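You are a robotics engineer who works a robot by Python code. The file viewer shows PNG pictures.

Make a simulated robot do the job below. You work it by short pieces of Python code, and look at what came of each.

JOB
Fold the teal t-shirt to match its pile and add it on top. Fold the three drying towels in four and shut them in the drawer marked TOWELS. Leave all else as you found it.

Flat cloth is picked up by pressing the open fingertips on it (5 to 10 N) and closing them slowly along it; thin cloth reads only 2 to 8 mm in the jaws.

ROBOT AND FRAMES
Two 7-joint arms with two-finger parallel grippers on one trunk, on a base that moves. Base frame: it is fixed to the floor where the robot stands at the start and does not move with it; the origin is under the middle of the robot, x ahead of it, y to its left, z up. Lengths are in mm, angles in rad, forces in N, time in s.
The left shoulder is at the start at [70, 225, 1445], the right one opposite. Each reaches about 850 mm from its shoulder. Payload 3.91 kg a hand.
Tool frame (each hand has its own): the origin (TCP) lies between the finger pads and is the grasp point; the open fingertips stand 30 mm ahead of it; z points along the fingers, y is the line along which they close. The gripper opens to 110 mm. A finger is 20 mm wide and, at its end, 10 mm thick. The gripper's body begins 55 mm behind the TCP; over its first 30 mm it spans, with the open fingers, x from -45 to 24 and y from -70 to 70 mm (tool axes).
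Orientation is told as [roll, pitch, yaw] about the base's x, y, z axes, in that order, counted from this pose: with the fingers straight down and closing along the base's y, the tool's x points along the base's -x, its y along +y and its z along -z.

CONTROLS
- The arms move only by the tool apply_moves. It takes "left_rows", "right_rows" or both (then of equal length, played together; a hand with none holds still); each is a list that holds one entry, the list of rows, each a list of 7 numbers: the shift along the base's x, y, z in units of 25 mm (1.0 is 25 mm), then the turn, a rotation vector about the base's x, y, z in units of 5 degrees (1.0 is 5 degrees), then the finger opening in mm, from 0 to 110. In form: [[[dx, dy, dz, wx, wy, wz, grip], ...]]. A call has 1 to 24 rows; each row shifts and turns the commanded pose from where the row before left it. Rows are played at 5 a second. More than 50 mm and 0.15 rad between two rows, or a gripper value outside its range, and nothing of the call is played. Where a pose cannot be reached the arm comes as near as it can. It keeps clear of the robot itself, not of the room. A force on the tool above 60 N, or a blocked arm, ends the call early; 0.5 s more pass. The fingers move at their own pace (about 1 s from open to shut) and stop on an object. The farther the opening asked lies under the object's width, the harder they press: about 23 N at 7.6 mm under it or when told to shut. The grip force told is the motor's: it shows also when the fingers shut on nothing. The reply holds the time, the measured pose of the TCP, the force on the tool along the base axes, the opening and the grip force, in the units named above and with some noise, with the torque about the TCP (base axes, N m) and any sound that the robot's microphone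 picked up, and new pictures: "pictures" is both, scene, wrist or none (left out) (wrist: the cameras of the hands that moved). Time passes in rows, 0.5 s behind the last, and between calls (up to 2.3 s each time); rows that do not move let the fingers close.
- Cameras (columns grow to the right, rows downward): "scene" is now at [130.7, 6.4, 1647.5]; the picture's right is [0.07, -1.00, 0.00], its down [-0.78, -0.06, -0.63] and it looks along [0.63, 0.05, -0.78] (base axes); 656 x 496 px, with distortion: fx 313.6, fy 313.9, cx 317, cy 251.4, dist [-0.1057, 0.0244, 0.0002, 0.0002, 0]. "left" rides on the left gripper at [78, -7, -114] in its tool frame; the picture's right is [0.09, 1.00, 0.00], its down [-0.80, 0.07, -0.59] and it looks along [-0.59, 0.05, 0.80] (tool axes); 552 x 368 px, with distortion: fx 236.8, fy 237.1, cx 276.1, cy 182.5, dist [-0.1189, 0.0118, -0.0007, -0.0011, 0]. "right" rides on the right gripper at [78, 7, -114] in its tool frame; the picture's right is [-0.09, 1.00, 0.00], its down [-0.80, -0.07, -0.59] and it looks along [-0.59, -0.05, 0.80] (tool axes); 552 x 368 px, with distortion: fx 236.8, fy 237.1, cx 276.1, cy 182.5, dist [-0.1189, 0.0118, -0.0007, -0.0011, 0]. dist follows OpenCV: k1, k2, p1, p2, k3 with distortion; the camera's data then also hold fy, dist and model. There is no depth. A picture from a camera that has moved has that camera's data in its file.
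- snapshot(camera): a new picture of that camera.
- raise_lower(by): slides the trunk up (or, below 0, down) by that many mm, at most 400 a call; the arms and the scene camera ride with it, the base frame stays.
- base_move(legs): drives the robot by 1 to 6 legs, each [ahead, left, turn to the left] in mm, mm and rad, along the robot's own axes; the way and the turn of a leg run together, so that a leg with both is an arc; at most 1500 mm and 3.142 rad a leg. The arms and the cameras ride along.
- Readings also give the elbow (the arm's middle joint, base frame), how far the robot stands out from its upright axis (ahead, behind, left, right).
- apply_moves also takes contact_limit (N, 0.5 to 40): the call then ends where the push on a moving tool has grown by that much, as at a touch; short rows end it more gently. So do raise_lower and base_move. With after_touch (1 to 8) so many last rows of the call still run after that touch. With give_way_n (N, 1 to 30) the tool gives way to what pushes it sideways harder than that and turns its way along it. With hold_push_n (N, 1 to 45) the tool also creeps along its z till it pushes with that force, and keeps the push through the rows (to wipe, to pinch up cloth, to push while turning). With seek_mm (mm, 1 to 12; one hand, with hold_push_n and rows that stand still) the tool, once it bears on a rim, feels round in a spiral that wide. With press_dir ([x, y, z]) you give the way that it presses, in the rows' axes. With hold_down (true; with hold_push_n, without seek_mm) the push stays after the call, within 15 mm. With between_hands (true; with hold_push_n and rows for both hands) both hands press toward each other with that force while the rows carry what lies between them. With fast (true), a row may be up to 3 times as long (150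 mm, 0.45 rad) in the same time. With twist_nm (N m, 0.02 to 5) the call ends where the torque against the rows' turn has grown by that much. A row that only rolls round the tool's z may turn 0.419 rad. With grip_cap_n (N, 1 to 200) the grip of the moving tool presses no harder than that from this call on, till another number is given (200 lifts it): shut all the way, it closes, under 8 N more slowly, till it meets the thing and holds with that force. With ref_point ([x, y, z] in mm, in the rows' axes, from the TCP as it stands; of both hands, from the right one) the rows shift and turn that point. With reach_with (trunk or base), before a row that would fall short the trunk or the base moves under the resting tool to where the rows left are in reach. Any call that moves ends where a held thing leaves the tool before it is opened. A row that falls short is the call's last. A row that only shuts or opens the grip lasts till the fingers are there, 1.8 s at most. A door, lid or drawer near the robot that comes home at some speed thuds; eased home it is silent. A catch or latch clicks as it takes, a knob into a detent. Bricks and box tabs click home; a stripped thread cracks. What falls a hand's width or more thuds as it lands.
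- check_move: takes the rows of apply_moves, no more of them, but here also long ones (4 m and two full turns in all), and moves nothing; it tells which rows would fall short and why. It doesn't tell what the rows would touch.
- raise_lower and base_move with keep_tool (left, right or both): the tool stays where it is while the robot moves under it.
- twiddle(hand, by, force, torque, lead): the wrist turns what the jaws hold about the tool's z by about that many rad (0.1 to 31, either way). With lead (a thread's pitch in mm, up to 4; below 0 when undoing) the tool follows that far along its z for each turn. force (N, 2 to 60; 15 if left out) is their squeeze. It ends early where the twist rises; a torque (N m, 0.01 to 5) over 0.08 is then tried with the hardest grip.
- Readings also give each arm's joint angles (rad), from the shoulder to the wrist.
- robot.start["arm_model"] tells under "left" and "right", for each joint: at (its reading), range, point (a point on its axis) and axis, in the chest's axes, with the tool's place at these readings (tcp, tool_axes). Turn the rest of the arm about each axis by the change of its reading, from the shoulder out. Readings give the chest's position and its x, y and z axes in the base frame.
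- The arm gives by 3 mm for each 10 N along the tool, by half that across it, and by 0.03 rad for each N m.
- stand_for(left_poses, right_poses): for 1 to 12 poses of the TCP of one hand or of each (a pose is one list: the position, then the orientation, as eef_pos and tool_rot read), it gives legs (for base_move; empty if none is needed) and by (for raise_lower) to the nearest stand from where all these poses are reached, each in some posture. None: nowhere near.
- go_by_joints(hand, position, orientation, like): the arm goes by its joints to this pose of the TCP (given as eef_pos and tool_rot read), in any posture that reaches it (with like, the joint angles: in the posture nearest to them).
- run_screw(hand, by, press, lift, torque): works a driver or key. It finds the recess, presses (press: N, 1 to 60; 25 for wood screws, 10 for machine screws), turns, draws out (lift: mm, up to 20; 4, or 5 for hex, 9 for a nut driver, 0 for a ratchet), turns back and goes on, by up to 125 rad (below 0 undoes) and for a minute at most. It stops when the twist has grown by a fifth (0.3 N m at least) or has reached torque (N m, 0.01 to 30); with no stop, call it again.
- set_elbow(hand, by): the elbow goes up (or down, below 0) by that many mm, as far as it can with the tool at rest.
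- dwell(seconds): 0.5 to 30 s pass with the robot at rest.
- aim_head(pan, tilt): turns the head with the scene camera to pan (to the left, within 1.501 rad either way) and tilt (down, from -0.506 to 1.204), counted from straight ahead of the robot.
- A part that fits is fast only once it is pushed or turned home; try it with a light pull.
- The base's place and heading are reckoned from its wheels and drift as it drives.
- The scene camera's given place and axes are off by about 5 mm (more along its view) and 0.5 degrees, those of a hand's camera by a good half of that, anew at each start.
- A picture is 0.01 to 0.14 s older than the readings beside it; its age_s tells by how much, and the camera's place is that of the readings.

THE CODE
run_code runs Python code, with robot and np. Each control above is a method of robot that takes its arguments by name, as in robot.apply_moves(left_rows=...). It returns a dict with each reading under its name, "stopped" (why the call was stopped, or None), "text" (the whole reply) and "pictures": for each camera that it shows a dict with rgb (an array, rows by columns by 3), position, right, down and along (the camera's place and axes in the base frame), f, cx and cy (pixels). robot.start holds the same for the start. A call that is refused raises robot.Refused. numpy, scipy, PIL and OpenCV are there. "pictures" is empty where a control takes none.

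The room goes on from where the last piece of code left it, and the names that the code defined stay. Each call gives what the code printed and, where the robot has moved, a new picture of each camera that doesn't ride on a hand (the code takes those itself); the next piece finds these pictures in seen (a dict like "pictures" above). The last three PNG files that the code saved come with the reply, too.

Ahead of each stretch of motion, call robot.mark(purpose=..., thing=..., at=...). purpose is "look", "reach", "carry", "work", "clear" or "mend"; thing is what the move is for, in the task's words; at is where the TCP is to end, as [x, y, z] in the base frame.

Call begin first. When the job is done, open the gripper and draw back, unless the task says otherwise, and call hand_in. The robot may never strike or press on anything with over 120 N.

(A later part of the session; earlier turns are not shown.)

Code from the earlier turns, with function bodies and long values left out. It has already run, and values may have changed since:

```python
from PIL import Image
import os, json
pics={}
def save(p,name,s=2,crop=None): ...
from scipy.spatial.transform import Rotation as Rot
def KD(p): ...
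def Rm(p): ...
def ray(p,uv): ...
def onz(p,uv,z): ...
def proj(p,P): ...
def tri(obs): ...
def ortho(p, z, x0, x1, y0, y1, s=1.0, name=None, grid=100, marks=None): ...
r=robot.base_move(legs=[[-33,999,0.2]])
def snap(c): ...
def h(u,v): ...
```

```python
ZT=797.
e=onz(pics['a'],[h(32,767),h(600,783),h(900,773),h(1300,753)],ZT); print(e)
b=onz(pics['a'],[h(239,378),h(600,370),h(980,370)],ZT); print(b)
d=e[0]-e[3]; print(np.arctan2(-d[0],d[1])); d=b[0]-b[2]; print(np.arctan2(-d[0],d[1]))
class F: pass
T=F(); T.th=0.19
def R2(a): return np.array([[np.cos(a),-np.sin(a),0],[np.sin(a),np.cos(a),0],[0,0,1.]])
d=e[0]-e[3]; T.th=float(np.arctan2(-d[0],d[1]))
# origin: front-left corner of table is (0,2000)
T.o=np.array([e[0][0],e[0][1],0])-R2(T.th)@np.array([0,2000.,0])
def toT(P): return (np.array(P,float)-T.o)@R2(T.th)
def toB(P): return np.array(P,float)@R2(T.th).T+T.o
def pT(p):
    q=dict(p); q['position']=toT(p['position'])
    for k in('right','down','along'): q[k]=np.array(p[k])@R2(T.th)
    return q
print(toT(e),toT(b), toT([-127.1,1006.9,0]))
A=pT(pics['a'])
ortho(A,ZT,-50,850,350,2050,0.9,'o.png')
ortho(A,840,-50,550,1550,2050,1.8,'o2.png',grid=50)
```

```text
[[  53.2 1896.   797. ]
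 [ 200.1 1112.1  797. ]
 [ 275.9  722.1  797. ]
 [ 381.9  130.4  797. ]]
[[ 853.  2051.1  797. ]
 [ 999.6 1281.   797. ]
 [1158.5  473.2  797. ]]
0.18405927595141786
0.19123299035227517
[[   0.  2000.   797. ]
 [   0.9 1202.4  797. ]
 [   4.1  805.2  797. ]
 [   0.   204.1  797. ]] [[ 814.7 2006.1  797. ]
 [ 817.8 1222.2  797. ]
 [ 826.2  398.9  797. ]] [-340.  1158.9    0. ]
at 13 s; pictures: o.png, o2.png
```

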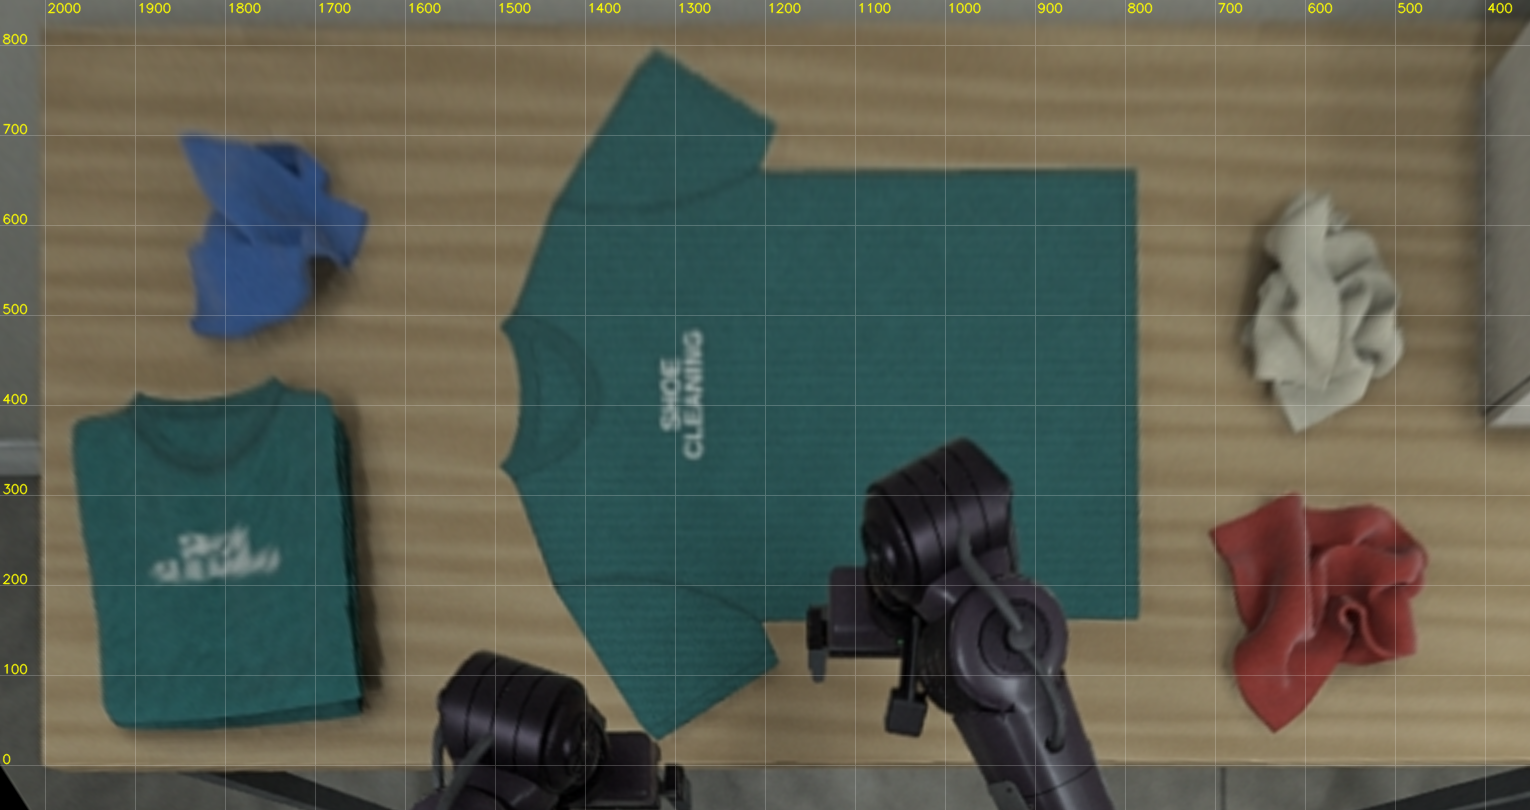

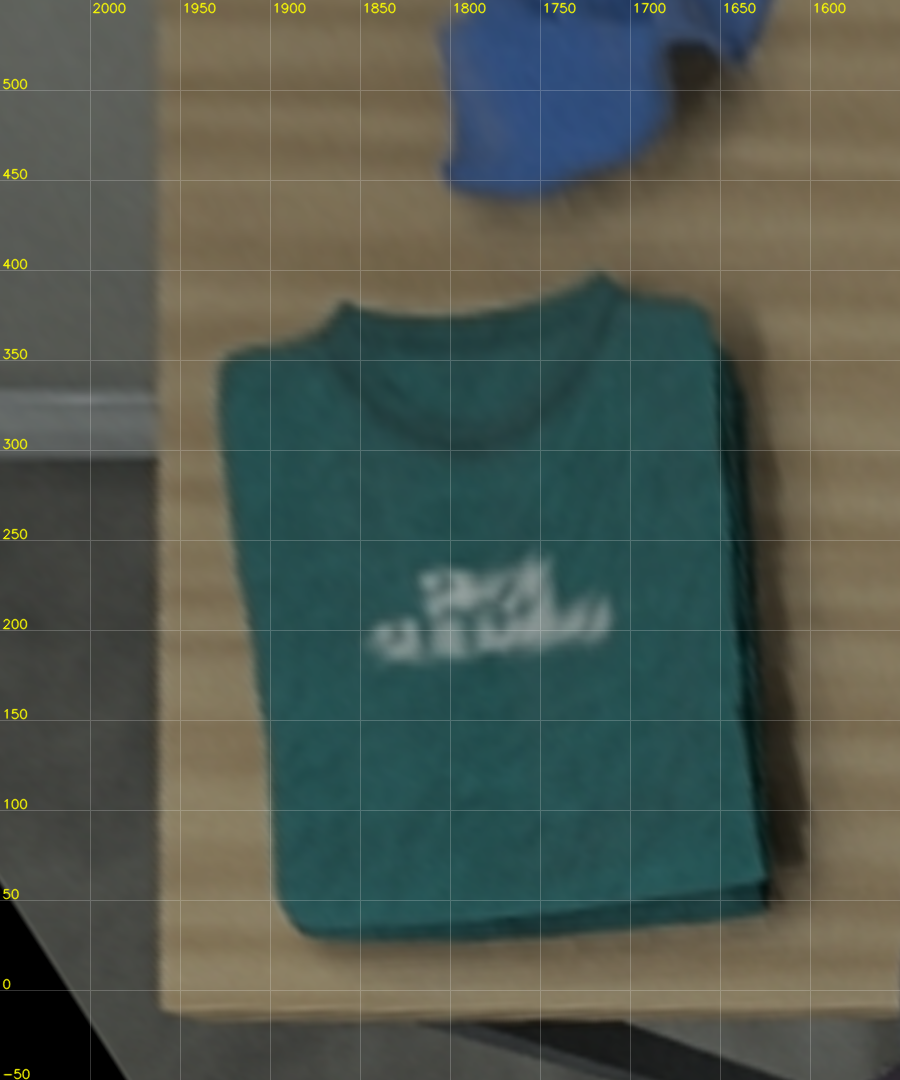

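```python
AM=robot.start['arm_model']
def rodr(a,t):
    a=a/np.linalg.norm(a); K=np.array([[0,-a[2],a[1]],[a[2],0,-a[0]],[-a[1],a[0],0]]); return np.eye(3)+np.sin(t)*K+(1-np.cos(t))*K@K
AMn={k:{kk:np.array(vv,float) for kk,vv in AM[k].items()} for k in AM}
def fk(hand,q):
    m=AMn[hand]; R=np.eye(3); t=np.zeros(3); pts=[]; axs=[]
    for i in range(7):
        pts.append(R@m['point'][i]+t); axs.append(R@m['axis'][i])
        Ri=rodr(m['axis'][i],q[i]-m['at'][i]); ti=m['point'][i]-Ri@m['point'][i]
        t=R@ti+t; R=R@Ri
    return R@m['tcp']+t, R@m['tool_axes'].T, np.array(pts), np.array(axs)
R0=np.diag([-1.,1,-1])
def Rrpy(rpy): return Rot.from_euler('xyz',rpy).as_matrix()@R0
def rpyR(R): return Rot.from_matrix(R@R0.T).as_euler('xyz')
def ik(hand,p,R,q0,mar=0.06,it=120):
    m=AMn[hand]; lo=m['range'][:,0]+mar; hi=m['range'][:,1]-mar; lo[3]=0.25; q=np.clip(np.array(q0,float),lo,hi)
    for _ in range(it):
        P,Rr,pts,axs=fk(hand,q); e=np.r_[(p-P)/300,Rot.from_matrix(R@Rr.T).as_rotvec()]
        if np.linalg.norm(e)<1e-3: break
        J=np.r_[np.cross(axs,P-pts).T/300,axs.T]
        dq=J.T@np.linalg.solve(J@J.T+0.003*np.eye(6),e)
        blk=((q<=lo+1e-6)&(dq<0))|((q>=hi-1e-6)&(dq>0))
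        if blk.any():
            J[:,blk]=0; dq=J.T@np.linalg.solve(J@J.T+0.003*np.eye(6),e)
        dq*=min(1,0.3/np.abs(dq).max()); q=np.clip(q+dq,lo,hi)
    P,Rr,pts,axs=fk(hand,q)
    return q,np.linalg.norm(p-P),np.linalg.norm(Rot.from_matrix(R@Rr.T).as_rotvec()),pts[3]
print(fk('left',AM['left']['at'])[:2], Rrpy([0,0,0]))
def test(hand,rel,rpy,sh,q0=None):
    q0=AM[hand]['at'] if q0 is None else q0
    q,e,er,el=ik(hand,np.array([rel[0],rel[1],rel[2]-sh]),Rrpy(rpy),q0)
    print(hand,rel,np.round(rpy,2).tolist(),sh,'err %.0f %.2f'%(e,er),np.round(q,2).tolist(),'elbow',(el+[0,0,sh]).round()); return q
for yaw in(1.57,-1.57):
    q=test('left',[614,322,827],[0,0,yaw],1300)
    q=test('left',[450,322,1050],[0,0,yaw],1300,q)
    q1=test('left',[300,322,1230],[0,0,yaw],1300,q)
    q1=test('left',[300,322,1230],[0,0,yaw],1445,q)
    q1=test('left',[400,322,1230],[0,0,yaw],1445,q)
    q1=test('left',[690,322,835],[0,0,yaw],1200,q)
```

```text
(array([ 254.5,  167.1, -423.5]), array([[-1., -0.,  0.],
       [-0.,  1.,  0.],
       [-0.,  0., -1.]])) [[-1.  0.  0.]
 [ 0.  1.  0.]
 [ 0.  0. -1.]]
left [614, 322, 827] [0.0, 0.0, 1.57] 1300 err 0 0.00 [0.69, 0.05, 0.15, 0.76, 0.43, -1.43, 0.99] elbow [ 274.  243. 1082.]
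left [450, 322, 1050] [0.0, 0.0, 1.57] 1300 err 58 0.19 [0.09, -0.05, 0.31, 2.06, -0.16, -1.95, 1.4] elbow [ 114.  216. 1003.]
left [300, 322, 1230] [0.0, 0.0, 1.57] 1300 err 197 0.35 [-0.11, -0.16, 0.42, 2.45, -0.16, -1.95, 1.23] elbow [  54.  186. 1003.]
left [300, 322, 1230] [0.0, 0.0, 1.57] 1445 err 95 0.17 [-0.28, -0.22, 0.43, 2.45, -0.16, -1.95, 1.23] elbow [   5.  166. 1157.]
left [400, 322, 1230] [0.0, 0.0, 1.57] 1445 err 79 0.24 [-0.1, -0.12, 0.34, 2.32, -0.16, -1.95, 1.35] elbow [  57.  194. 1146.]
left [690, 322, 835] [0.0, 0.0, 1.57] 1200 err 0 0.00 [1.06, 0.15, 0.07, 0.42, -0.1, -1.49, 1.5] elbow [ 337.  270. 1074.]
left [614, 322, 827] [0.0, 0.0, -1.57] 1300 err 0 0.00 [0.68, 0.18, 0.11, 0.74, -0.49, -1.42, -1.29] elbow [ 269.  282. 1085.]
left [450, 322, 1050] [0.0, 0.0, -1.57] 1300 err 58 0.19 [0.06, 0.08, 0.18, 2.06, 0.15, -1.95, -1.89] elbow [ 105.  252. 1003.]
left [300, 322, 1230] [0.0, 0.0, -1.57] 1300 err 197 0.35 [-0.18, 0.02, 0.31, 2.45, 0.15, -1.95, -2.01] elbow [  34.  238. 1002.]
left [300, 322, 1230] [0.0, 0.0, -1.57] 1445 err 95 0.17 [-0.35, -0.04, 0.31, 2.45, 0.15, -1.95, -2.01] elbow [ -17.  218. 1157.]
left [400, 322, 1230] [0.0, 0.0, -1.57] 1445 err 79 0.24 [-0.15, 0.04, 0.21, 2.32, 0.15, -1.95, -1.91] elbow [  44.  241. 1146.]
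left [690, 322, 835] [0.0, 0.0, -1.57] 1200 err 0 0.00 [1.06, 0.13, 0.08, 0.42, 0.09, -1.49, -1.8] elbow [ 337.  263. 1074.]
at 13 s; pictures: none, as the robot has not moved
```

```python
from scipy.interpolate import PchipInterpolator
from scipy.spatial.transform import Slerp
S=F(); S.r=robot.snapshot(camera='scene')
print([k for k in S.r.keys()])
S.last=r
def upd(r):
    if 'left_eef_pos' in r: S.last=r
    return r
def pose(hand):
    r=S.last; return toT(r[hand+'_eef_pos']), R2(-T.th)@Rrpy(r[hand+'_tool_rot'])
def tip(hand):
    p,R=pose(hand); return p+30*R[:,2]
def ori(yaw=0,pitch=0,roll=0):
    # degrees; yaw about the tool first, then lean: pitch>0 points the fingers to +u, roll>0 points them to +v
    return Rot.from_euler('x',roll,degrees=True).as_matrix()@Rot.from_euler('y',-pitch,degrees=True).as_matrix()@R2(np.radians(yaw))@R0
def rob():
    x,y,a=S.last['robot x, y, heading']; p=toT([x,y,0]); return np.array([p[0],p[1],a-T.th,S.last['chest position'][2]])
def st(r=None):
    r=r or S.last
    if r.get('stopped'): print('STOPPED',r['stopped'])
    for hnd in('left','right'):
        p,R=pose(hnd); print(hnd,'tip',tip(hnd),'z',np.round(R[:,2],2).tolist(),'y',np.round(R[:,1],2).tolist(),'F',np.array(r[hnd+'_wrist_force'])@R2(T.th),'open',r[hnd+'_opening'],'gf',r[hnd+'_grip_force'],'q',np.round(r[hnd+'_joint angles'],2).tolist())
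    print('robot',np.round(rob(),3).tolist(),'clock',r['clock'])
    known=('clock','left_','right_','trunk travel','robot x','stands out','chest ','head pan')
    for l in r['text'].split('\n'):
        if not l.startswith(known): print('  >',l)
S.g={'left':110.,'right':110.}
def plan(L=None,Rr=None,step=40,rstep=0.13,n=None,ease=True,start=None):
    # waypoints: (fingertip pos or None, R or None, grip or None); both lists of equal length run in step
    W={}
    for hnd,w in(('left',L),('right',Rr)):
        if w is None: continue
        p,R=pose(hnd); P=[p+30*R[:,2]]; Rs=[R]; G=[S.g[hnd]]
        if start and hnd in start: P=[np.array(start[hnd][0],float)]; Rs=[start[hnd][1]]
        for a in w:
            a=list(a)+[None]*(3-len(a))
            P.append(P[-1] if a[0] is None else np.array(a[0],float)); Rs.append(Rs[-1] if a[1] is None else a[1]); G.append(G[-1] if a[2] is None else a[2])
        W[hnd]=(np.array(P),Rot.from_matrix(Rs),np.array(G,float))
    m=len(next(iter(W.values()))[0]); seg=np.full(m-1,0.3)
    for P,Rs,G in W.values():
        seg=np.maximum(seg,np.maximum(np.linalg.norm(np.diff(P,axis=0),axis=1)/step,(Rs[1:]*Rs[:-1].inv()).magnitude()/rstep))
    s=np.r_[0,np.cumsum(seg)]
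    N=n or int(np.ceil(s[-1]+(1.2 if ease else 0)))
    while True:
        w=np.ones(N)
        if ease and N>=3: w[0]=w[-1]=0.45
        t=np.minimum(np.r_[0,np.cumsum(w)]/w.sum()*s[-1],s[-1]); out={}; ok=True; S.path={}
        for hnd,(P,Rs,G) in W.items():
            Pp=PchipInterpolator(s,P)(t) if m>2 else P[0]+np.outer(t/s[-1],P[1]-P[0])
            Rp=Slerp(s,Rs)(t); Gp=np.interp(t,s,G); C=Pp-30*Rp.as_matrix()[:,:,2]
            d=np.diff(C,axis=0)@R2(T.th).T; wv=(Rp[1:]*Rp[:-1].inv()).as_rotvec()@R2(T.th).T
            if np.linalg.norm(d,axis=1).max()>49 or np.linalg.norm(wv,axis=1).max()>0.148: ok=False
            out[hnd+'_rows']=np.c_[d/25,wv/np.radians(5),np.clip(Gp[1:],0,110)].tolist(); S.path[hnd]=(C,Rp.as_matrix())
        if ok: return out
        N+=1
def chk(rows):
    N=len(next(iter(rows.values())))
    if N>24:
        k=int(np.ceil(N/24)); o={}
        for key,v in rows.items():
            o[key]=[]
            for i in range(0,N,k):
                b=np.array(v[i:i+k]); Rt=Rot.identity()
                for x in b: Rt=Rot.from_rotvec(x[3:6]*np.radians(5))*Rt
                o[key].append(list(b[:,:3].sum(0))+list(Rt.as_rotvec()/np.radians(5))+[b[-1,6]])
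        rows=o
    r=robot.check_move(**{k:[v] for k,v in rows.items()}); return r['text']
def run(rows,pictures=None,**kw):
    N=len(next(iter(rows.values()))); nb=int(np.ceil(N/24)); k=int(np.ceil(N/nb))
    for i in range(0,N,k):
        a={key:[v[i:i+k]] for key,v in rows.items()}
        if pictures and i+k>=N: a['pictures']=pictures
        r=upd(robot.apply_moves(**a,**kw))
        for key,v in a.items():
            if key.endswith('_rows'): S.g[key[:-5]]=v[0][-1][6]
        if r['stopped']: print('STOP',r['stopped']); break
    return r
def mark(purpose,thing,at): robot.mark(purpose=purpose,thing=thing,at=[float(x) for x in toB(at)])
st()
rows=plan([([274,1443,995],ori(-90),44)],[([274,805,995],ori(90),44)])
print(len(rows['left_rows']),chk(rows))
```

```text
['stopped', 'text', 'taken', 'pictures']
left tip [ -80.4 1325.7  990. ] z [-0.0, -0.0, -1.0] y [0.01, 1.0, -0.0] F [-0.1 -0.4 -0.3] open 109.8 gf 0.1 q [-0.62, 0.18, -0.24, 2.32, -0.01, -1.68, 0.31]
right tip [  28.8 1089.8  994. ] z [-0.0, -0.0, -1.0] y [0.01, 1.0, -0.0] F [-0.6  1.5 -0.9] open 109.8 gf 0.2 q [-0.11, 0.05, -0.48, 1.94, -0.01, -1.82, 0.49]
robot [-340.029, 1158.919, -0.011, 1444.8] clock 12.9
14 left hand would fall short: row 2, 3, 4, 5, 6, 7, 8, 9, 10, 11, 12, 13, 14 (row 2: the arm would meet the robot's body; short by 29.0 mm and 0.122 rad; another posture of the arm reaches the last pose; with reach_with the robot looks for a place from which the rows are in reach)
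right hand would fall short: row 2, 3, 4, 5, 6, 7, 8, 9, 10, 11, 12, 13, 14 (row 2: the arm would meet the robot's body; short by 10.0 mm and 0.035 rad; another posture of the arm reaches the last pose; with reach_with the robot looks for a place from which the rows are in reach)
at 13 s; pictures: scene
```

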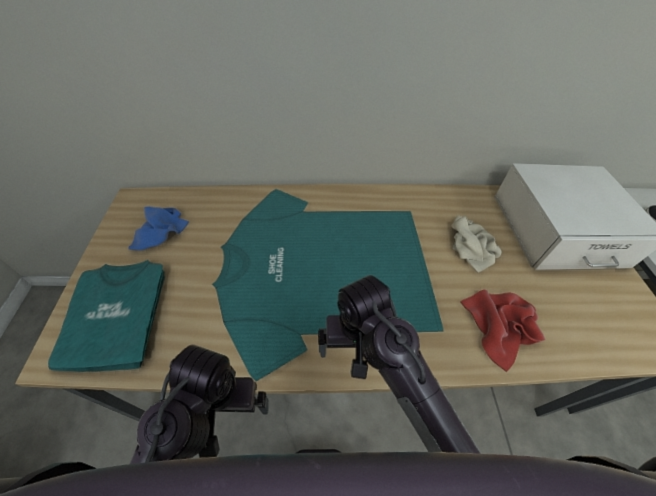

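```python
def tst(name,L=None,Rr=None,**k):
    rows=plan(L,Rr,**k); print(name,len(next(iter(rows.values()))),chk(rows)); return rows
tst('L only',[([274,1443,995],ori(-90),44)])
tst('R only',None,[([274,805,995],ori(90),44)])
tst('L only noyaw',[([274,1443,995],ori(0),44)])
tst('R only noyaw',None,[([274,805,995],ori(0),44)])
tst('L fwd first',[([120,1330,960],ori(-30),80),([274,1443,995],ori(-90),44)])
tst('R fwd first',None,[([180,1000,990],ori(30),80),([274,805,995],ori(90),44)])
```

```text
L only 14 left hand would fall short: row 2, 3, 4, 5, 6, 7, 8, 9, 10, 11, 12, 13, 14 (row 2: the arm would meet the robot's body; short by 29.0 mm and 0.122 rad; another posture of the arm reaches the last pose; with reach_with the robot looks for a place from which the rows are in reach)
R only 14 right hand would fall short: row 2, 3, 4, 5, 6, 7, 8, 9, 10, 11, 12, 13, 14 (row 2: the arm would meet the robot's body; short by 10.0 mm and 0.035 rad; another posture of the arm reaches the last pose; with reach_with the robot looks for a place from which the rows are in reach)
L only noyaw 11 left hand would fall short: row 2, 3, 4, 5, 6, 7, 8, 9, 10, 11 (row 2: the arm would meet the robot's body; short by 19.0 mm and 0.0 rad; another posture of the arm reaches the last pose; with reach_with the robot looks for a place from which the rows are in reach)
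R only noyaw 11 right hand would fall short: row 3, 4, 5, 6, 7, 8, 9, 10, 11 (row 3: the arm would meet the robot's body; short by 5.0 mm and 0.0 rad; another posture of the arm reaches the last pose; with reach_with the robot looks for a place from which the rows are in reach)
L fwd first 15 left hand would fall short: row 2, 3, 4, 5, 6, 7, 8, 9, 10, 11, 12, 13, 14, 15 (row 2: the arm would meet the robot's body; short by 22.0 mm and 0.052 rad; another posture of the arm reaches the last pose; with reach_with the robot looks for a place from which the rows are in reach)
R fwd first 14 right hand would fall short: row 2, 3, 4, 5, 6, 7, 8, 9, 10, 11, 12, 13, 14 (row 2: the arm would meet the robot's body; short by 19.0 mm and 0.052 rad; another posture of the arm reaches the last pose; with reach_with the robot looks for a place from which the rows are in reach)
at 13 s; pictures: scene
```

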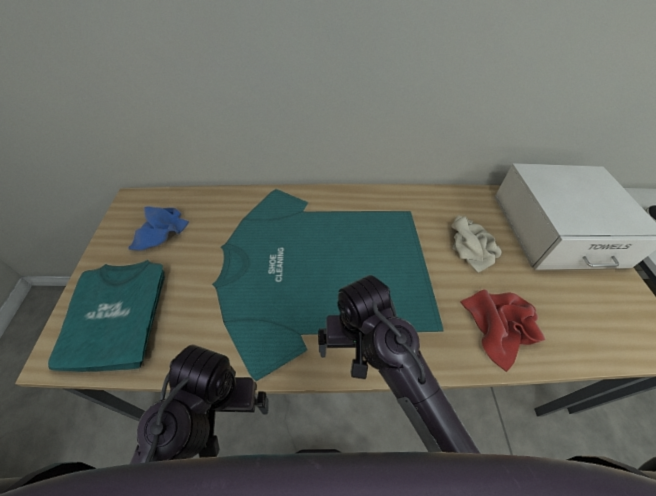

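```python
for hnd in('left','right'):
    for d in([1,0,0],[0,1,0],[0,-1,0],[0,0,1],[0,0,-1],[1,0,-1],[1,0,1]):
        dd=(np.array(d,float)@R2(T.th).T).tolist()
        print(hnd,d,robot.check_move(**{hnd+'_rows':[[dd+[0,0,0,110]]*8]})['text'][:230])
r_=robot.check_move(left_rows=[[[1,0,0,0,0,0,110]]*4]); print(r_)
```

```text
left [1, 0, 0] left hand would fall short: row 3, 4, 5, 6, 7, 8 (row 3: the arm would meet the robot's body; short by 22.0 mm and 0.0 rad; another posture of the arm reaches the last pose; with reach_with the robot looks for a place from which t
left [0, 1, 0] left hand would fall short: row 2, 3, 4, 5, 6, 7, 8 (row 2: the arm would meet the robot's body; short by 17.0 mm and 0.0 rad; another posture of the arm reaches the last pose; with reach_with the robot looks for a place from whic
left [0, -1, 0] left hand would fall short: row 8 (row 8: the arm would meet the other arm; short by 17.0 mm and 0.0 rad; the last pose is in reach with the trunk moved by -250.0 mm; with reach_with the robot looks for a place from which the rows
left [0, 0, 1] left hand would fall short: row 1, 2, 3, 4, 5, 6, 7, 8 (row 1: the arm would meet the robot's body; short by 11.0 mm and 0.0 rad; the last pose is in reach with the trunk moved by -250.0 mm; with reach_with the robot looks for a p
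left [0, 0, -1] every row is in reach
left [1, 0, -1] every row is in reach
left [1, 0, 1] left hand would fall short: row 1, 2, 3, 4, 5, 6, 7, 8 (row 1: the arm would meet the robot's body; short by 24.0 mm and 0.0 rad; another posture of the arm reaches the last pose; with reach_with the robot looks for a place from w
right [1, 0, 0] every row is in reach
right [0, 1, 0] right hand would fall short: row 7, 8 (row 7: the arm would meet the robot's body; short by 22.0 mm and 0.0 rad; the last pose is in reach with the trunk moved by -150.0 mm; with reach_with the robot looks for a place from which t
right [0, -1, 0] right hand would fall short: row 3, 4, 5, 6, 7, 8 (row 3: the arm would meet the robot's body; short by 7.0 mm and 0.0 rad; another posture of the arm reaches the last pose; with reach_with the robot looks for a place from which t
right [0, 0, 1] right hand would fall short: row 3, 4, 5, 6, 7, 8 (row 3: the arm would meet the robot's body; short by 14.0 mm and 0.0 rad; another posture of the arm reaches the last pose; with reach_with the robot looks for a place from which 
right [0, 0, -1] every row is in reach
right [1, 0, -1] right hand would fall short: row 8 (row 8: the arm is stretched; short by 18.0 mm and 0.0 rad; the last pose is in reach with the trunk moved by -150.0 mm; with reach_with the robot looks for a place from which the rows are in rea
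right [1, 0, 1] right hand would fall short: row 2, 3, 4, 5, 6, 7, 8 (row 2: the arm would meet the robot's body; short by 12.0 mm and 0.0 rad; another posture of the arm reaches the last pose; with reach_with the robot looks for a place from whi
{'stopped': None, 'text': 'every row is in reach', 'every row is in reach': '', 'pictures': {}}
at 13 s; pictures: scene
```

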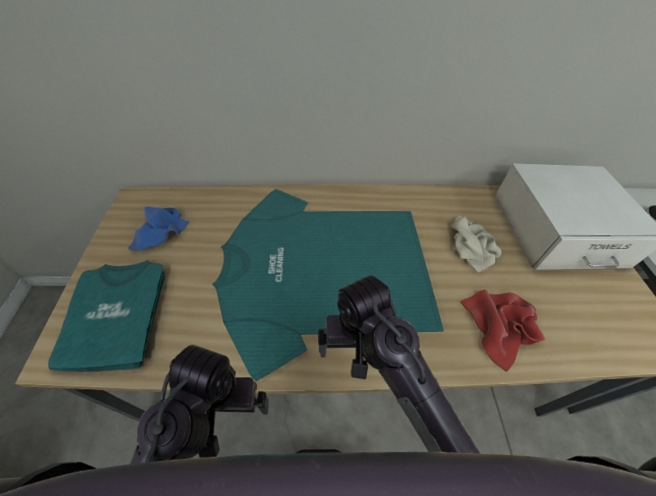

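```python
rows=tst('in',[([274,1443,985],ori(90),44)],[([274,805,995],ori(-90),44)])
rows=tst('in2',[([30,1345,965],ori(35),90),([274,1443,995],ori(90),44)],[([110,1010,985],ori(-35),90),([274,805,995],ori(-90),44)])
```

```text
in 14 every row is in reach
in2 14 every row is in reach
at 13 s; pictures: scene
```

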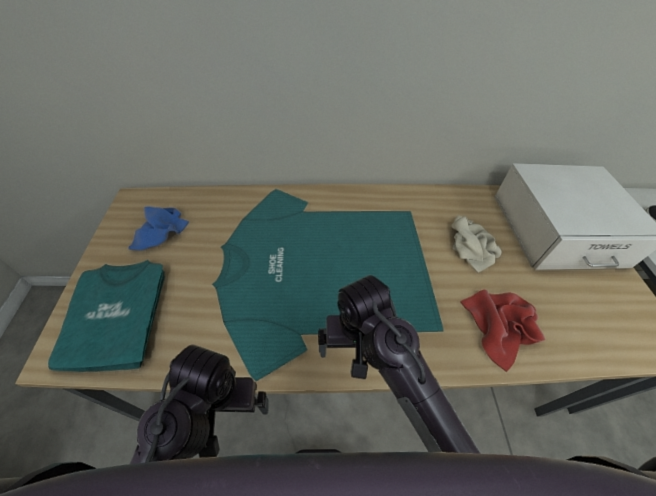

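```python
rows=plan([([274,1443,995],ori(90),44)],[([274,805,995],ori(-90),44)])
mark("reach","teal t-shirt",[274,1443,827])
r=run(rows,pictures='wrist'); st()
pics['bL']=pT(r['pictures']['left']); pics['bR']=pT(r['pictures']['right'])
r=upd(robot.raise_lower(by=-155)); st()
def snaps(tag=None,which=('left','right','scene')):
    o={c:pT(snap(c)) for c in which}; S.p=o
    if tag: pics[tag]=o
    return o
def two(a,b,name,s=1.4):
    save(np.hstack([a['rgb'],b['rgb']]),name,s)
o=snaps('c'); two(o['left'],o['right'],'w.png'); two(pics['bL'],pics['bR'],'w0.png')
```

```text
left tip [ 272.2 1441.9  995.6] z [-0.0, 0.0, -1.0] y [-1.0, 0.0, 0.0] F [ 1.4 -0.6 -0.6] open 42.9 gf 0.0 q [0.59, 0.06, 0.01, 1.06, 0.47, -1.66, 1.08]
right tip [272.4 803.8 995. ] z [0.0, 0.0, -1.0] y [1.0, -0.0, 0.0] F [ 0.4  0.8 -1.5] open 42.9 gf 0.1 q [0.65, 0.11, 0.12, 0.97, 0.42, -1.62, 0.98]
robot [-339.985, 1158.606, -0.011, 1444.8] clock 17.2
  > left joints allow a turn about the tool's z of: [1.396, -2.967]
  > right joints allow a turn about the tool's z of: [3.142, -5.76]
left tip [ 271.3 1442.2  841.9] z [-0.0, 0.0, -1.0] y [-1.0, 0.0, 0.0] F [ 1.6 -0.4  1. ] open 42.9 gf 0.1 q [0.59, 0.06, 0.01, 1.07, 0.44, -1.67, 1.1]
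right tip [272.1 803.9 841.5] z [0.0, 0.0, -1.0] y [1.0, -0.0, 0.0] F [ 0.8  1.1 -1.4] open 42.9 gf 0.0 q [0.65, 0.12, 0.12, 0.97, 0.4, -1.62, 1.0]
robot [-339.985, 1158.606, -0.011, 1290.1] clock 19.7
at 20 s; pictures: scene, w.png, w0.png
```

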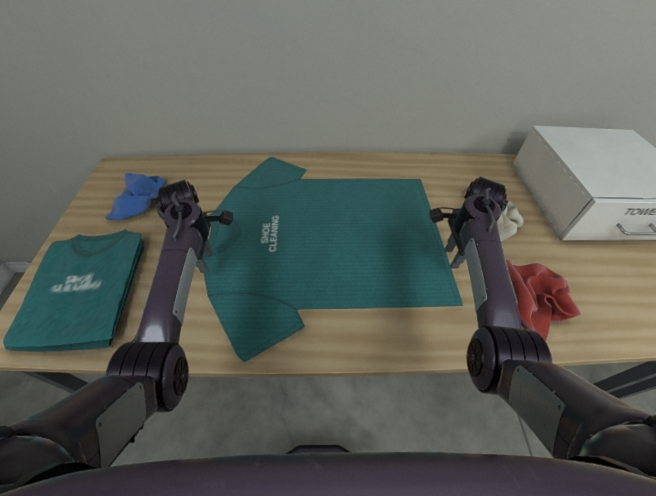

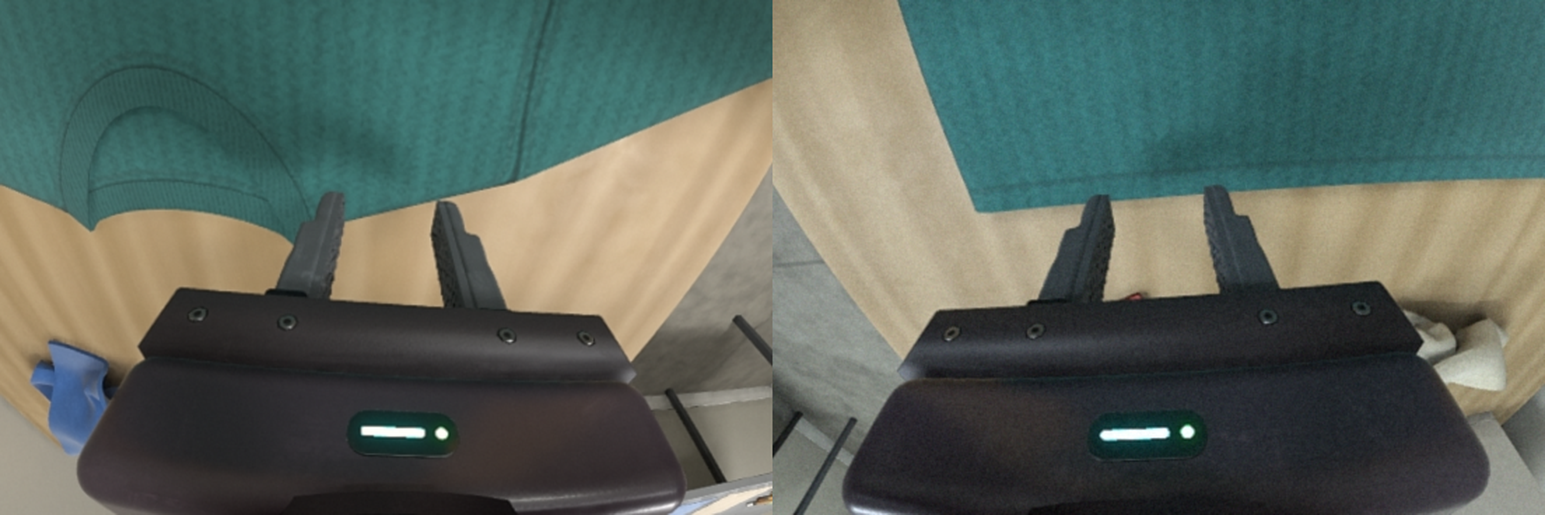

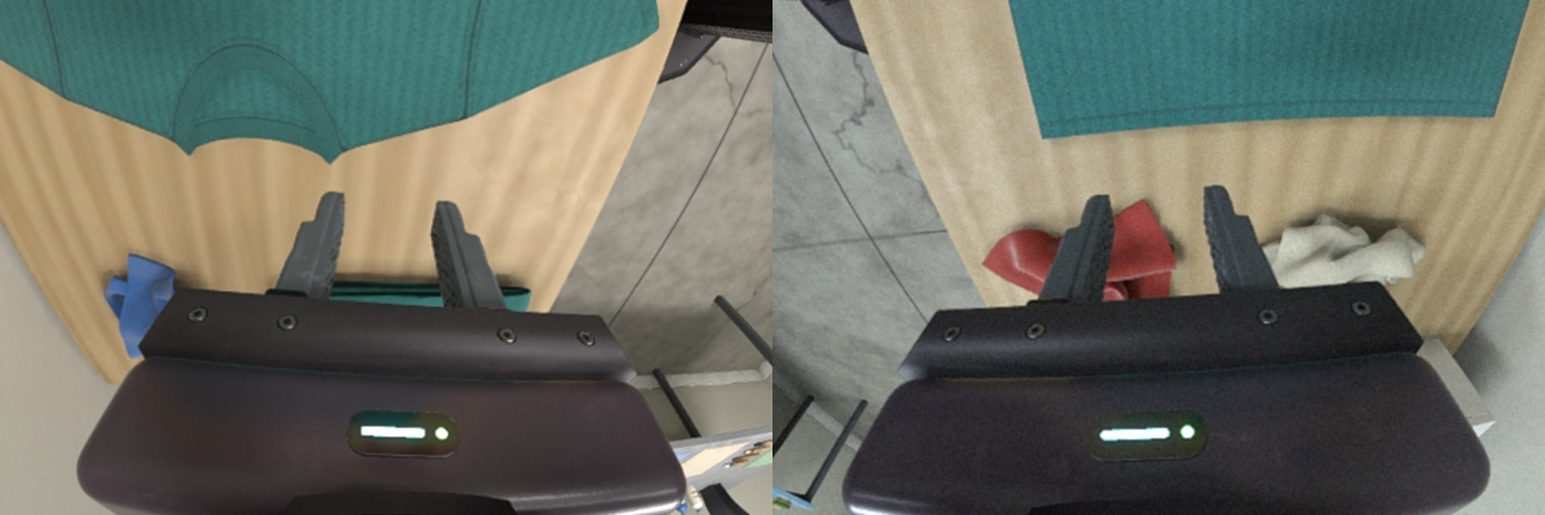

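```python
def w(u,v,s=1.4):
    u=u/s; v=v/s
    return ((u-552 if u>552 else u)-0.15, v-0.15)
c=pics['c']
print('collar far',tri([(pics['bL'],w(189,156)),(c['left'],w(94,231))]))
print('shoulder seam',tri([(pics['bL'],w(466,118)),(c['left'],w(517,181))]))
print('hem near',tri([(pics['bR'],w(1042,139)),(c['right'],w(977,213))]))
for z in(797,800,803):
    print(z,onz(pics['bL'],[w(189,156),w(332,164),w(466,118),w(64,98)],z).tolist(),onz(pics['bR'],[w(1042,139),w(1495,118)],z).tolist())
ortho(c['left'],800,100,560,1300,1560,2,'o.png',grid=50,marks=[tip('left')])
ortho(c['right'],800,100,560,700,960,2,'o2.png',grid=50,marks=[tip('right')])
Image.fromarray(np.hstack([np.array(Image.open('o.png')),np.array(Image.open('o2.png'))])).save('o.png'); os.remove('o2.png')
```

```text
collar far (array([ 484.1, 1499.9,  796.7]), [array([-0., -0.]), array([0.1, 0.1])])
shoulder seam (array([ 192.2, 1437.6,  802.2]), [array([ 0.1, -0.1]), array([-0.2,  0.2])])
hem near (array([151.2, 792.9, 800.4]), [array([0.5, 0.5]), array([-0.8, -0.6])])
797 [[483.8902920815955, 1499.887342394611, 797.0], [325.1997079332979, 1499.8557656607206, 797.0], [191.00723730493058, 1438.9331464712714, 797.0], [619.6234762760969, 1436.394230344204, 797.0]] [[149.36130883537302, 792.7364472393779, 797.0], [654.2925907209317, 788.6550151200146, 797.0]]
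800 [[482.10457620509476, 1498.6988725899855, 800.0], [324.8023611219616, 1498.6675721179838, 800.0], [191.78392785692213, 1438.2779592206557, 800.0], [616.6502434775095, 1435.7612558331077, 800.0]] [[150.5014711326252, 793.5192604237019, 800.0], [650.9918446462791, 789.4737248049487, 800.0]]
803 [[480.31886032859404, 1497.51040278536, 803.0], [324.4050143106254, 1497.4793785752472, 803.0], [192.56061840891368, 1437.6227719700403, 803.0], [613.6770106789222, 1435.1282813220116, 803.0]] [[151.64163342987734, 794.3020736080259, 803.0], [647.6910985716266, 790.2924344898828, 803.0]]
at 20 s; pictures: o.png
```

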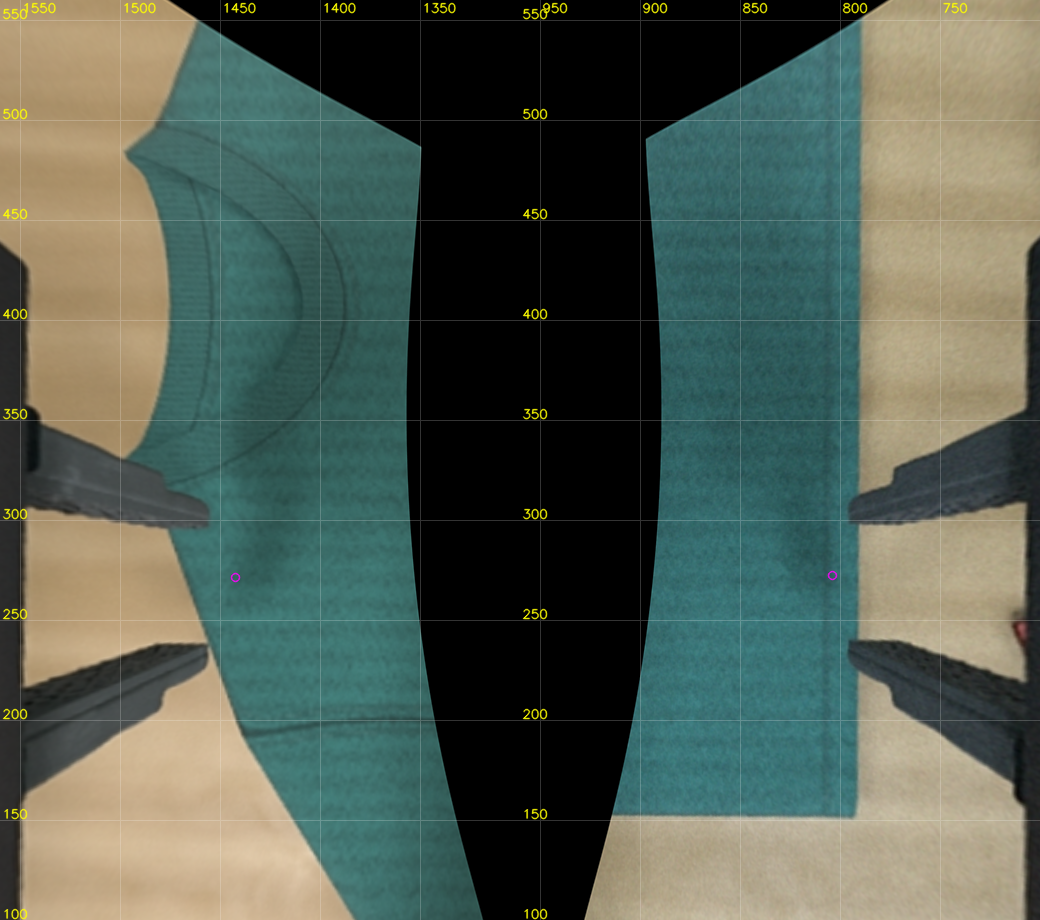

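```python
ZT=799.
mark("reach","teal t-shirt",[267,1447,830])
r=run(plan([([267,1447,807],ori(90),44)],[([264,807,807],ori(-90),44)],step=20)); st()
def still(n,g,hands=('left','right')):
    return {hh+'_rows':[[0,0,0,0,0,0,float(x)] for x in (np.linspace(S.g[hh],g,n+1)[1:] if g is not None else [S.g[hh]]*n)] for hh in hands}
r=run(still(5,None),hold_push_n=7); st()
```

```text
left tip [ 267.6 1447.5  806.2] z [0.0, -0.0, -1.0] y [-1.0, 0.0, -0.0] F [ 0.2 -0.5  2.3] open 42.9 gf 0.1 q [0.57, 0.04, 0.06, 1.0, 0.42, -1.56, 1.09]
right tip [264.1 807.2 806.2] z [-0.01, -0.01, -1.0] y [1.0, -0.0, -0.01] F [ 0.6  0.6 -0.4] open 42.9 gf 0.1 q [0.62, 0.1, 0.14, 0.91, 0.39, -1.54, 1.0]
robot [-339.985, 1158.606, -0.011, 1290.1] clock 20.8
  > left joints allow a turn about the tool's z of: [5.934, -4.014]
  > right joints allow a turn about the tool's z of: [4.014, -5.76]
left tip [ 267.  1447.7  802. ] z [0.0, -0.0, -1.0] y [-1.0, 0.0, -0.0] F [ 1.8 -0.4  6.5] open 42.9 gf 0.3 q [0.58, 0.04, 0.07, 0.98, 0.41, -1.55, 1.09]
right tip [264.3 807.  801.9] z [-0.0, -0.01, -1.0] y [1.0, -0.0, -0.0] F [-1.3  1.8  7.4] open 42.9 gf 0.0 q [0.63, 0.09, 0.15, 0.88, 0.39, -1.52, 1.0]
robot [-339.985, 1158.606, -0.011, 1290.2] clock 22.1
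  > left joints allow a turn about the tool's z of: [5.934, -4.014]
  > right joints allow a turn about the tool's z of: [4.014, -5.76]
at 22 s; pictures: scene
```

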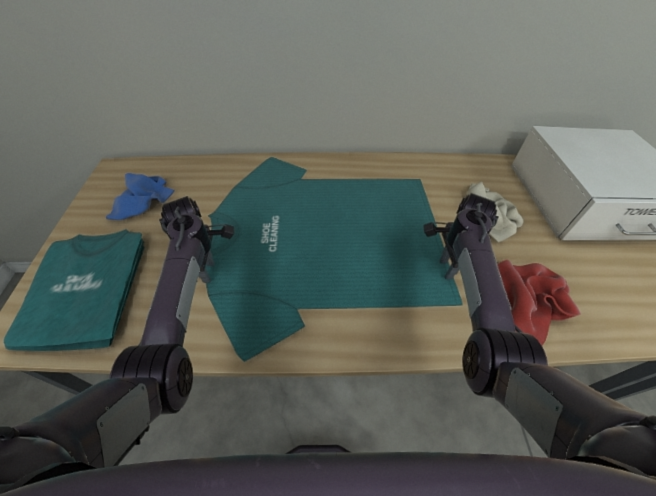

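```python
def cat(*a):
    return {k:sum([x[k] for x in a],[]) for k in a[0]}
def closing(n=8,hands=('left','right'),hold=2):
    rows=still(n,0,hands)
    for k in rows: rows[k]+= [[0,0,0,0,0,0,0.]]*hold
    return rows
mark("work","teal t-shirt",[267,1447,832])
r=run(closing(8),hold_push_n=7); st()
o=snaps(); two(o['left'],o['right'],'w.png')
```

```text
left tip [ 268.2 1446.9  802.1] z [0.0, -0.0, -1.0] y [-1.0, 0.0, -0.0] F [ 1.3 -0.2  6.2] open 5.3 gf 3.7 q [0.58, 0.03, 0.07, 0.97, 0.42, -1.54, 1.09]
right tip [265.6 807.1 801.9] z [0.0, 0.0, -1.0] y [1.0, 0.0, 0.0] F [0.7 1.2 7.3] open 6.1 gf 4.3 q [0.64, 0.09, 0.16, 0.88, 0.38, -1.51, 1.0]
robot [-339.985, 1158.606, -0.011, 1290.1] clock 31.3
  > left joints allow a turn about the tool's z of: [5.934, -4.014]
  > right joints allow a turn about the tool's z of: [4.014, -5.76]
at 31 s; pictures: scene, w.png
```

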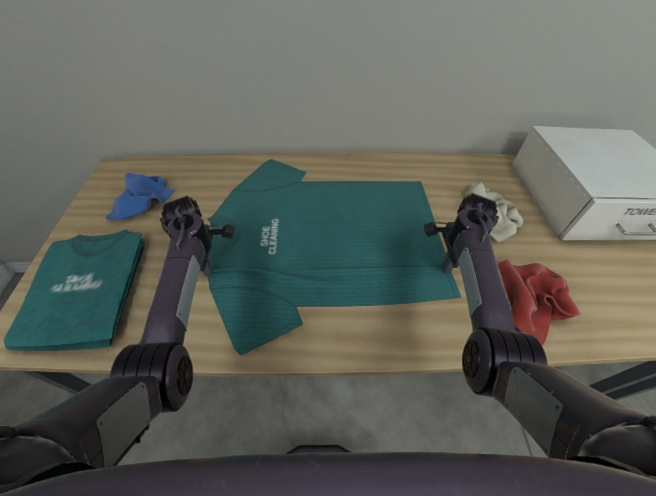

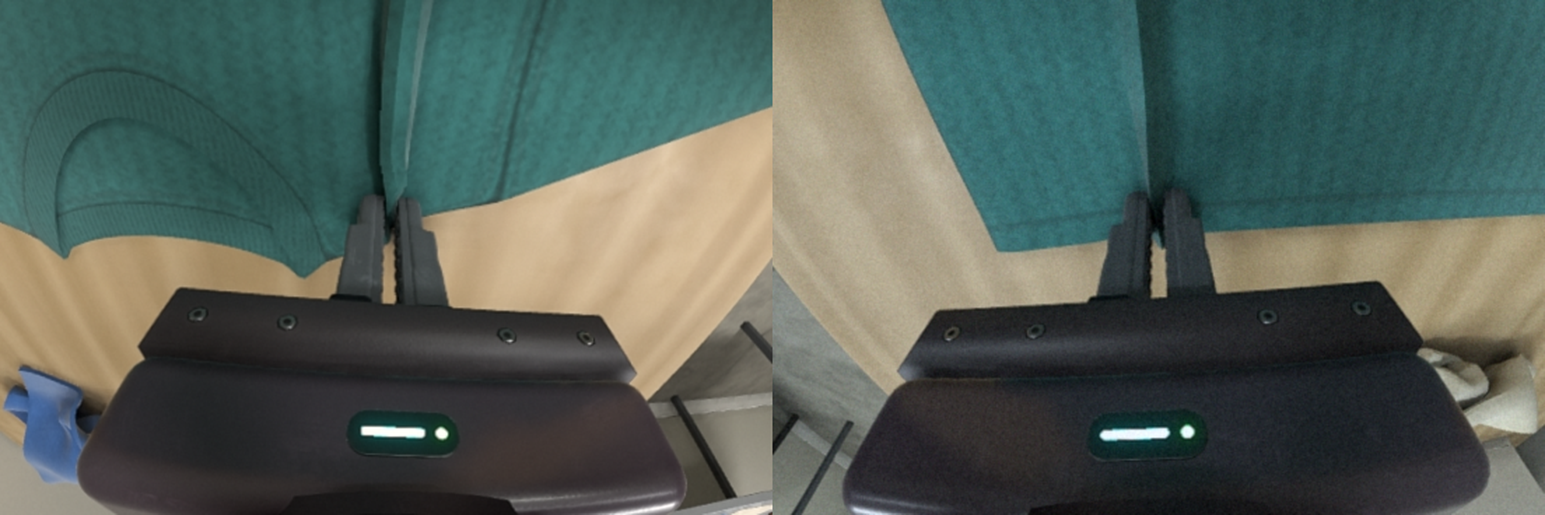

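```python
for top,pt in(((170,1345),60),((200,1345),70),((150,1345),80)):
    rows=tst('lift',[([262,1449,860],ori(90,3)),([235,1450,1050],ori(90,25)),([top[0],1450,top[1]],ori(90,pt))],[([260,805,860],ori(-90,3)),([235,804,1050],ori(-90,25)),([top[0],804,top[1]],ori(-90,pt))],step=30)
```

```text
lift 20 left hand would fall short: row 16, 17, 18, 19, 20 (row 16: joint 6 at its end (1 is at the shoulder); short by 21.0 mm and 0.035 rad; another posture of the arm reaches the last pose; with reach_with the robot looks for a place from which the rows are in reach)
right hand would fall short: row 16, 17, 18, 19, 20 (row 16: joint 6 at its end (1 is at the shoulder); short by 20.0 mm and 0.035 rad; another posture of the arm reaches the last pose; with reach_with the robot looks for a place from which the rows are in reach)
lift 20 every row is in reach
lift 20 left hand would fall short: row 20 (row 20: joint 4, 5 at its end (1 is at the shoulder); short by 12.0 mm and 0.035 rad; the last pose is in reach with the trunk moved by -50.0 mm; with reach_with the robot looks for a place from which the rows are in reach)
at 31 s; pictures: scene
```

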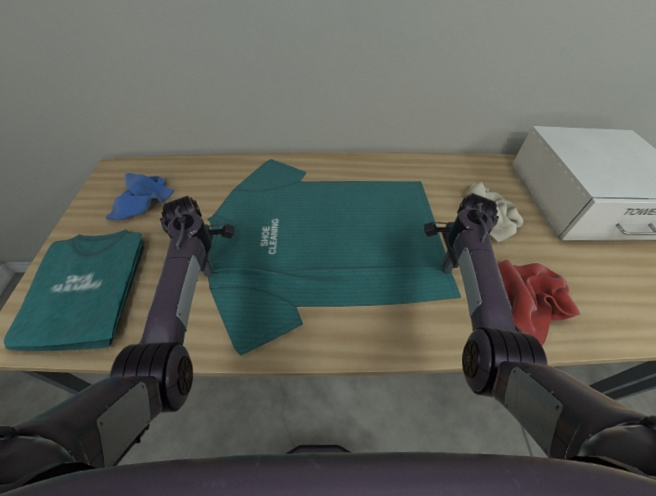

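```python
mark("work","teal t-shirt",[200,1450,1355])
rows=plan([([262,1449,860],ori(90,3)),([240,1450,1020],ori(90,22))],[([260,805,860],ori(-90,3)),([240,804,1020],ori(-90,22))],step=28)
r=run(rows,pictures='wrist'); st()
two(r['pictures']['left'],r['pictures']['right'],'w.png')
```

```text
left tip [ 239.2 1450.1 1017.2] z [0.37, 0.0, -0.93] y [-0.93, -0.0, -0.37] F [ 0.2 -1.3 -2.8] open 3.4 gf 23.4 q [0.39, 0.16, -0.01, 1.83, 0.53, -1.87, 1.08]
right tip [ 237.9  804.2 1014. ] z [0.37, -0.0, -0.93] y [0.93, -0.0, 0.37] F [ 1.2  3.1 -2.6] open 5.7 gf 2.9 q [0.42, 0.14, 0.15, 1.76, 0.49, -1.86, 0.93]
robot [-339.985, 1158.606, -0.011, 1290.1] clock 33.8
  > left joints allow a turn about the tool's z of: [0.698, -2.269]
  > right joints allow a turn about the tool's z of: [2.443, -0.524]
at 34 s; pictures: scene, w.png
```

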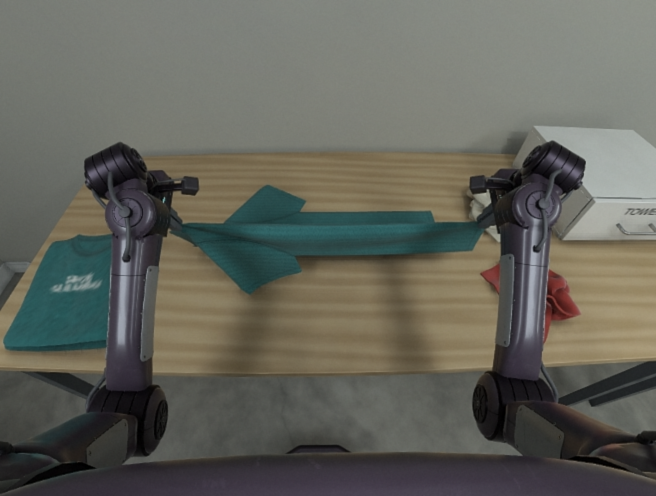

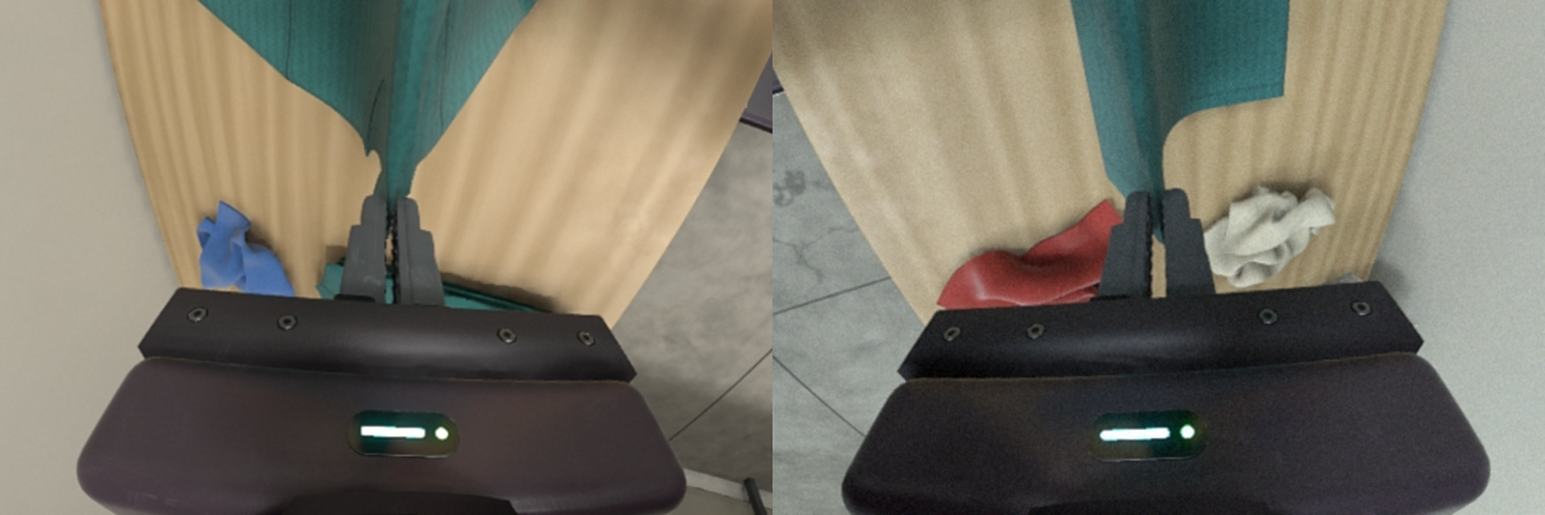

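```python
r=run({'right_rows':[[0,0,0,0,0,0,0.]]*2},grip_cap_n=22); st()
```

```text
left tip [ 239.3 1450.  1017. ] z [0.37, 0.0, -0.93] y [-0.93, -0.0, -0.37] F [ 0.  -0.9 -3.1] open 3.4 gf 23.0 q [0.39, 0.16, -0.01, 1.83, 0.53, -1.87, 1.08]
right tip [ 237.8  804.4 1014.2] z [0.37, -0.0, -0.93] y [0.93, -0.0, 0.37] F [ 0.8  3.  -2.5] open 5.7 gf 2.5 q [0.42, 0.14, 0.15, 1.76, 0.49, -1.86, 0.93]
robot [-339.985, 1158.606, -0.011, 1290.1] clock 34.7
  > right joints allow a turn about the tool's z of: [2.443, -0.524]
at 35 s; pictures: scene
```

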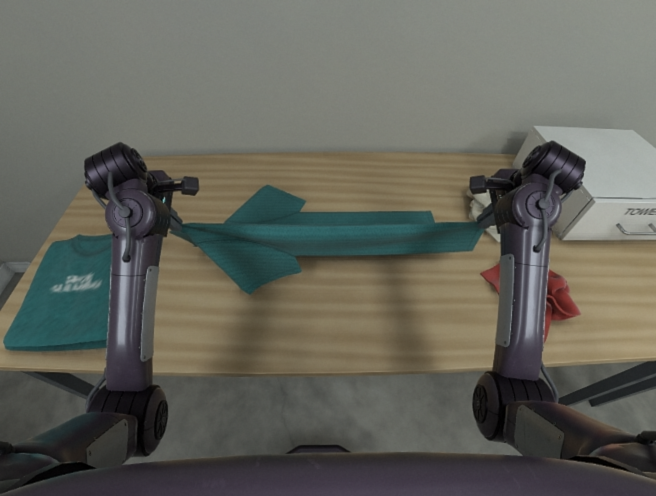

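```python
r=upd(robot.dwell(seconds=1.5)); st(); print(r['text'])
```

```text
left tip [ 239.3 1450.  1017. ] z [0.37, 0.0, -0.93] y [-0.93, -0.0, -0.37] F [ 0.2 -1.1 -3.2] open 3.4 gf 23.3 q [0.39, 0.16, -0.01, 1.83, 0.53, -1.87, 1.08]
right tip [ 237.8  804.4 1014.2] z [0.37, -0.0, -0.93] y [0.93, -0.0, 0.37] F [ 0.9  3.  -2.5] open 5.7 gf 3.2 q [0.42, 0.14, 0.15, 1.76, 0.49, -1.86, 0.93]
robot [-339.985, 1158.606, -0.011, 1290.1] clock 36.2
clock: 36.2
left_eef_pos: [378.2, 1397.0, 1044.9]
left_tool_rot: [-0.38, 0.0, 1.756]
left_wrist_force: [0.4, -1.0, -3.2]
left_mean force: [0.29, -1.03, -3.07]
left_wrist_torque: [0.11, 0.0, -0.17]
left_opening: 3.4
left_grip_force: 23.3
left_joint angles: [0.387, 0.157, -0.007, 1.833, 0.531, -1.874, 1.077]
left_elbow: [23.0, 1309.0, 1023.0]
right_eef_pos: [494.9, 762.1, 1042.1]
right_tool_rot: [0.379, 0.0, -1.389]
right_wrist_force: [0.3, 3.1, -2.5]
right_mean force: [0.26, 3.16, -2.52]
right_wrist_torque: [-0.51, -0.16, 0.12]
right_opening: 5.7
right_grip_force: 3.2
right_joint angles: [0.422, 0.138, 0.15, 1.763, 0.494, -1.857, 0.93]
right_elbow: [126.0, 778.0, 1028.0]
trunk travel left (down, up): [-785.0, 155.0]
robot x, y, heading: [-127.0, 1006.6, 0.173]
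stands out: [600.0, 260.0, 350.0, 400.0]
chest position: [-121.8, 1007.6, 1290.1]
chest axes: [[0.9849, 0.173, -0.0042], [-0.173, 0.9849, 0.0001], [0.0041, 0.0006, 1.0]]
head pan, tilt: [0.0, 0.901]
at 36 s; pictures: scene
```

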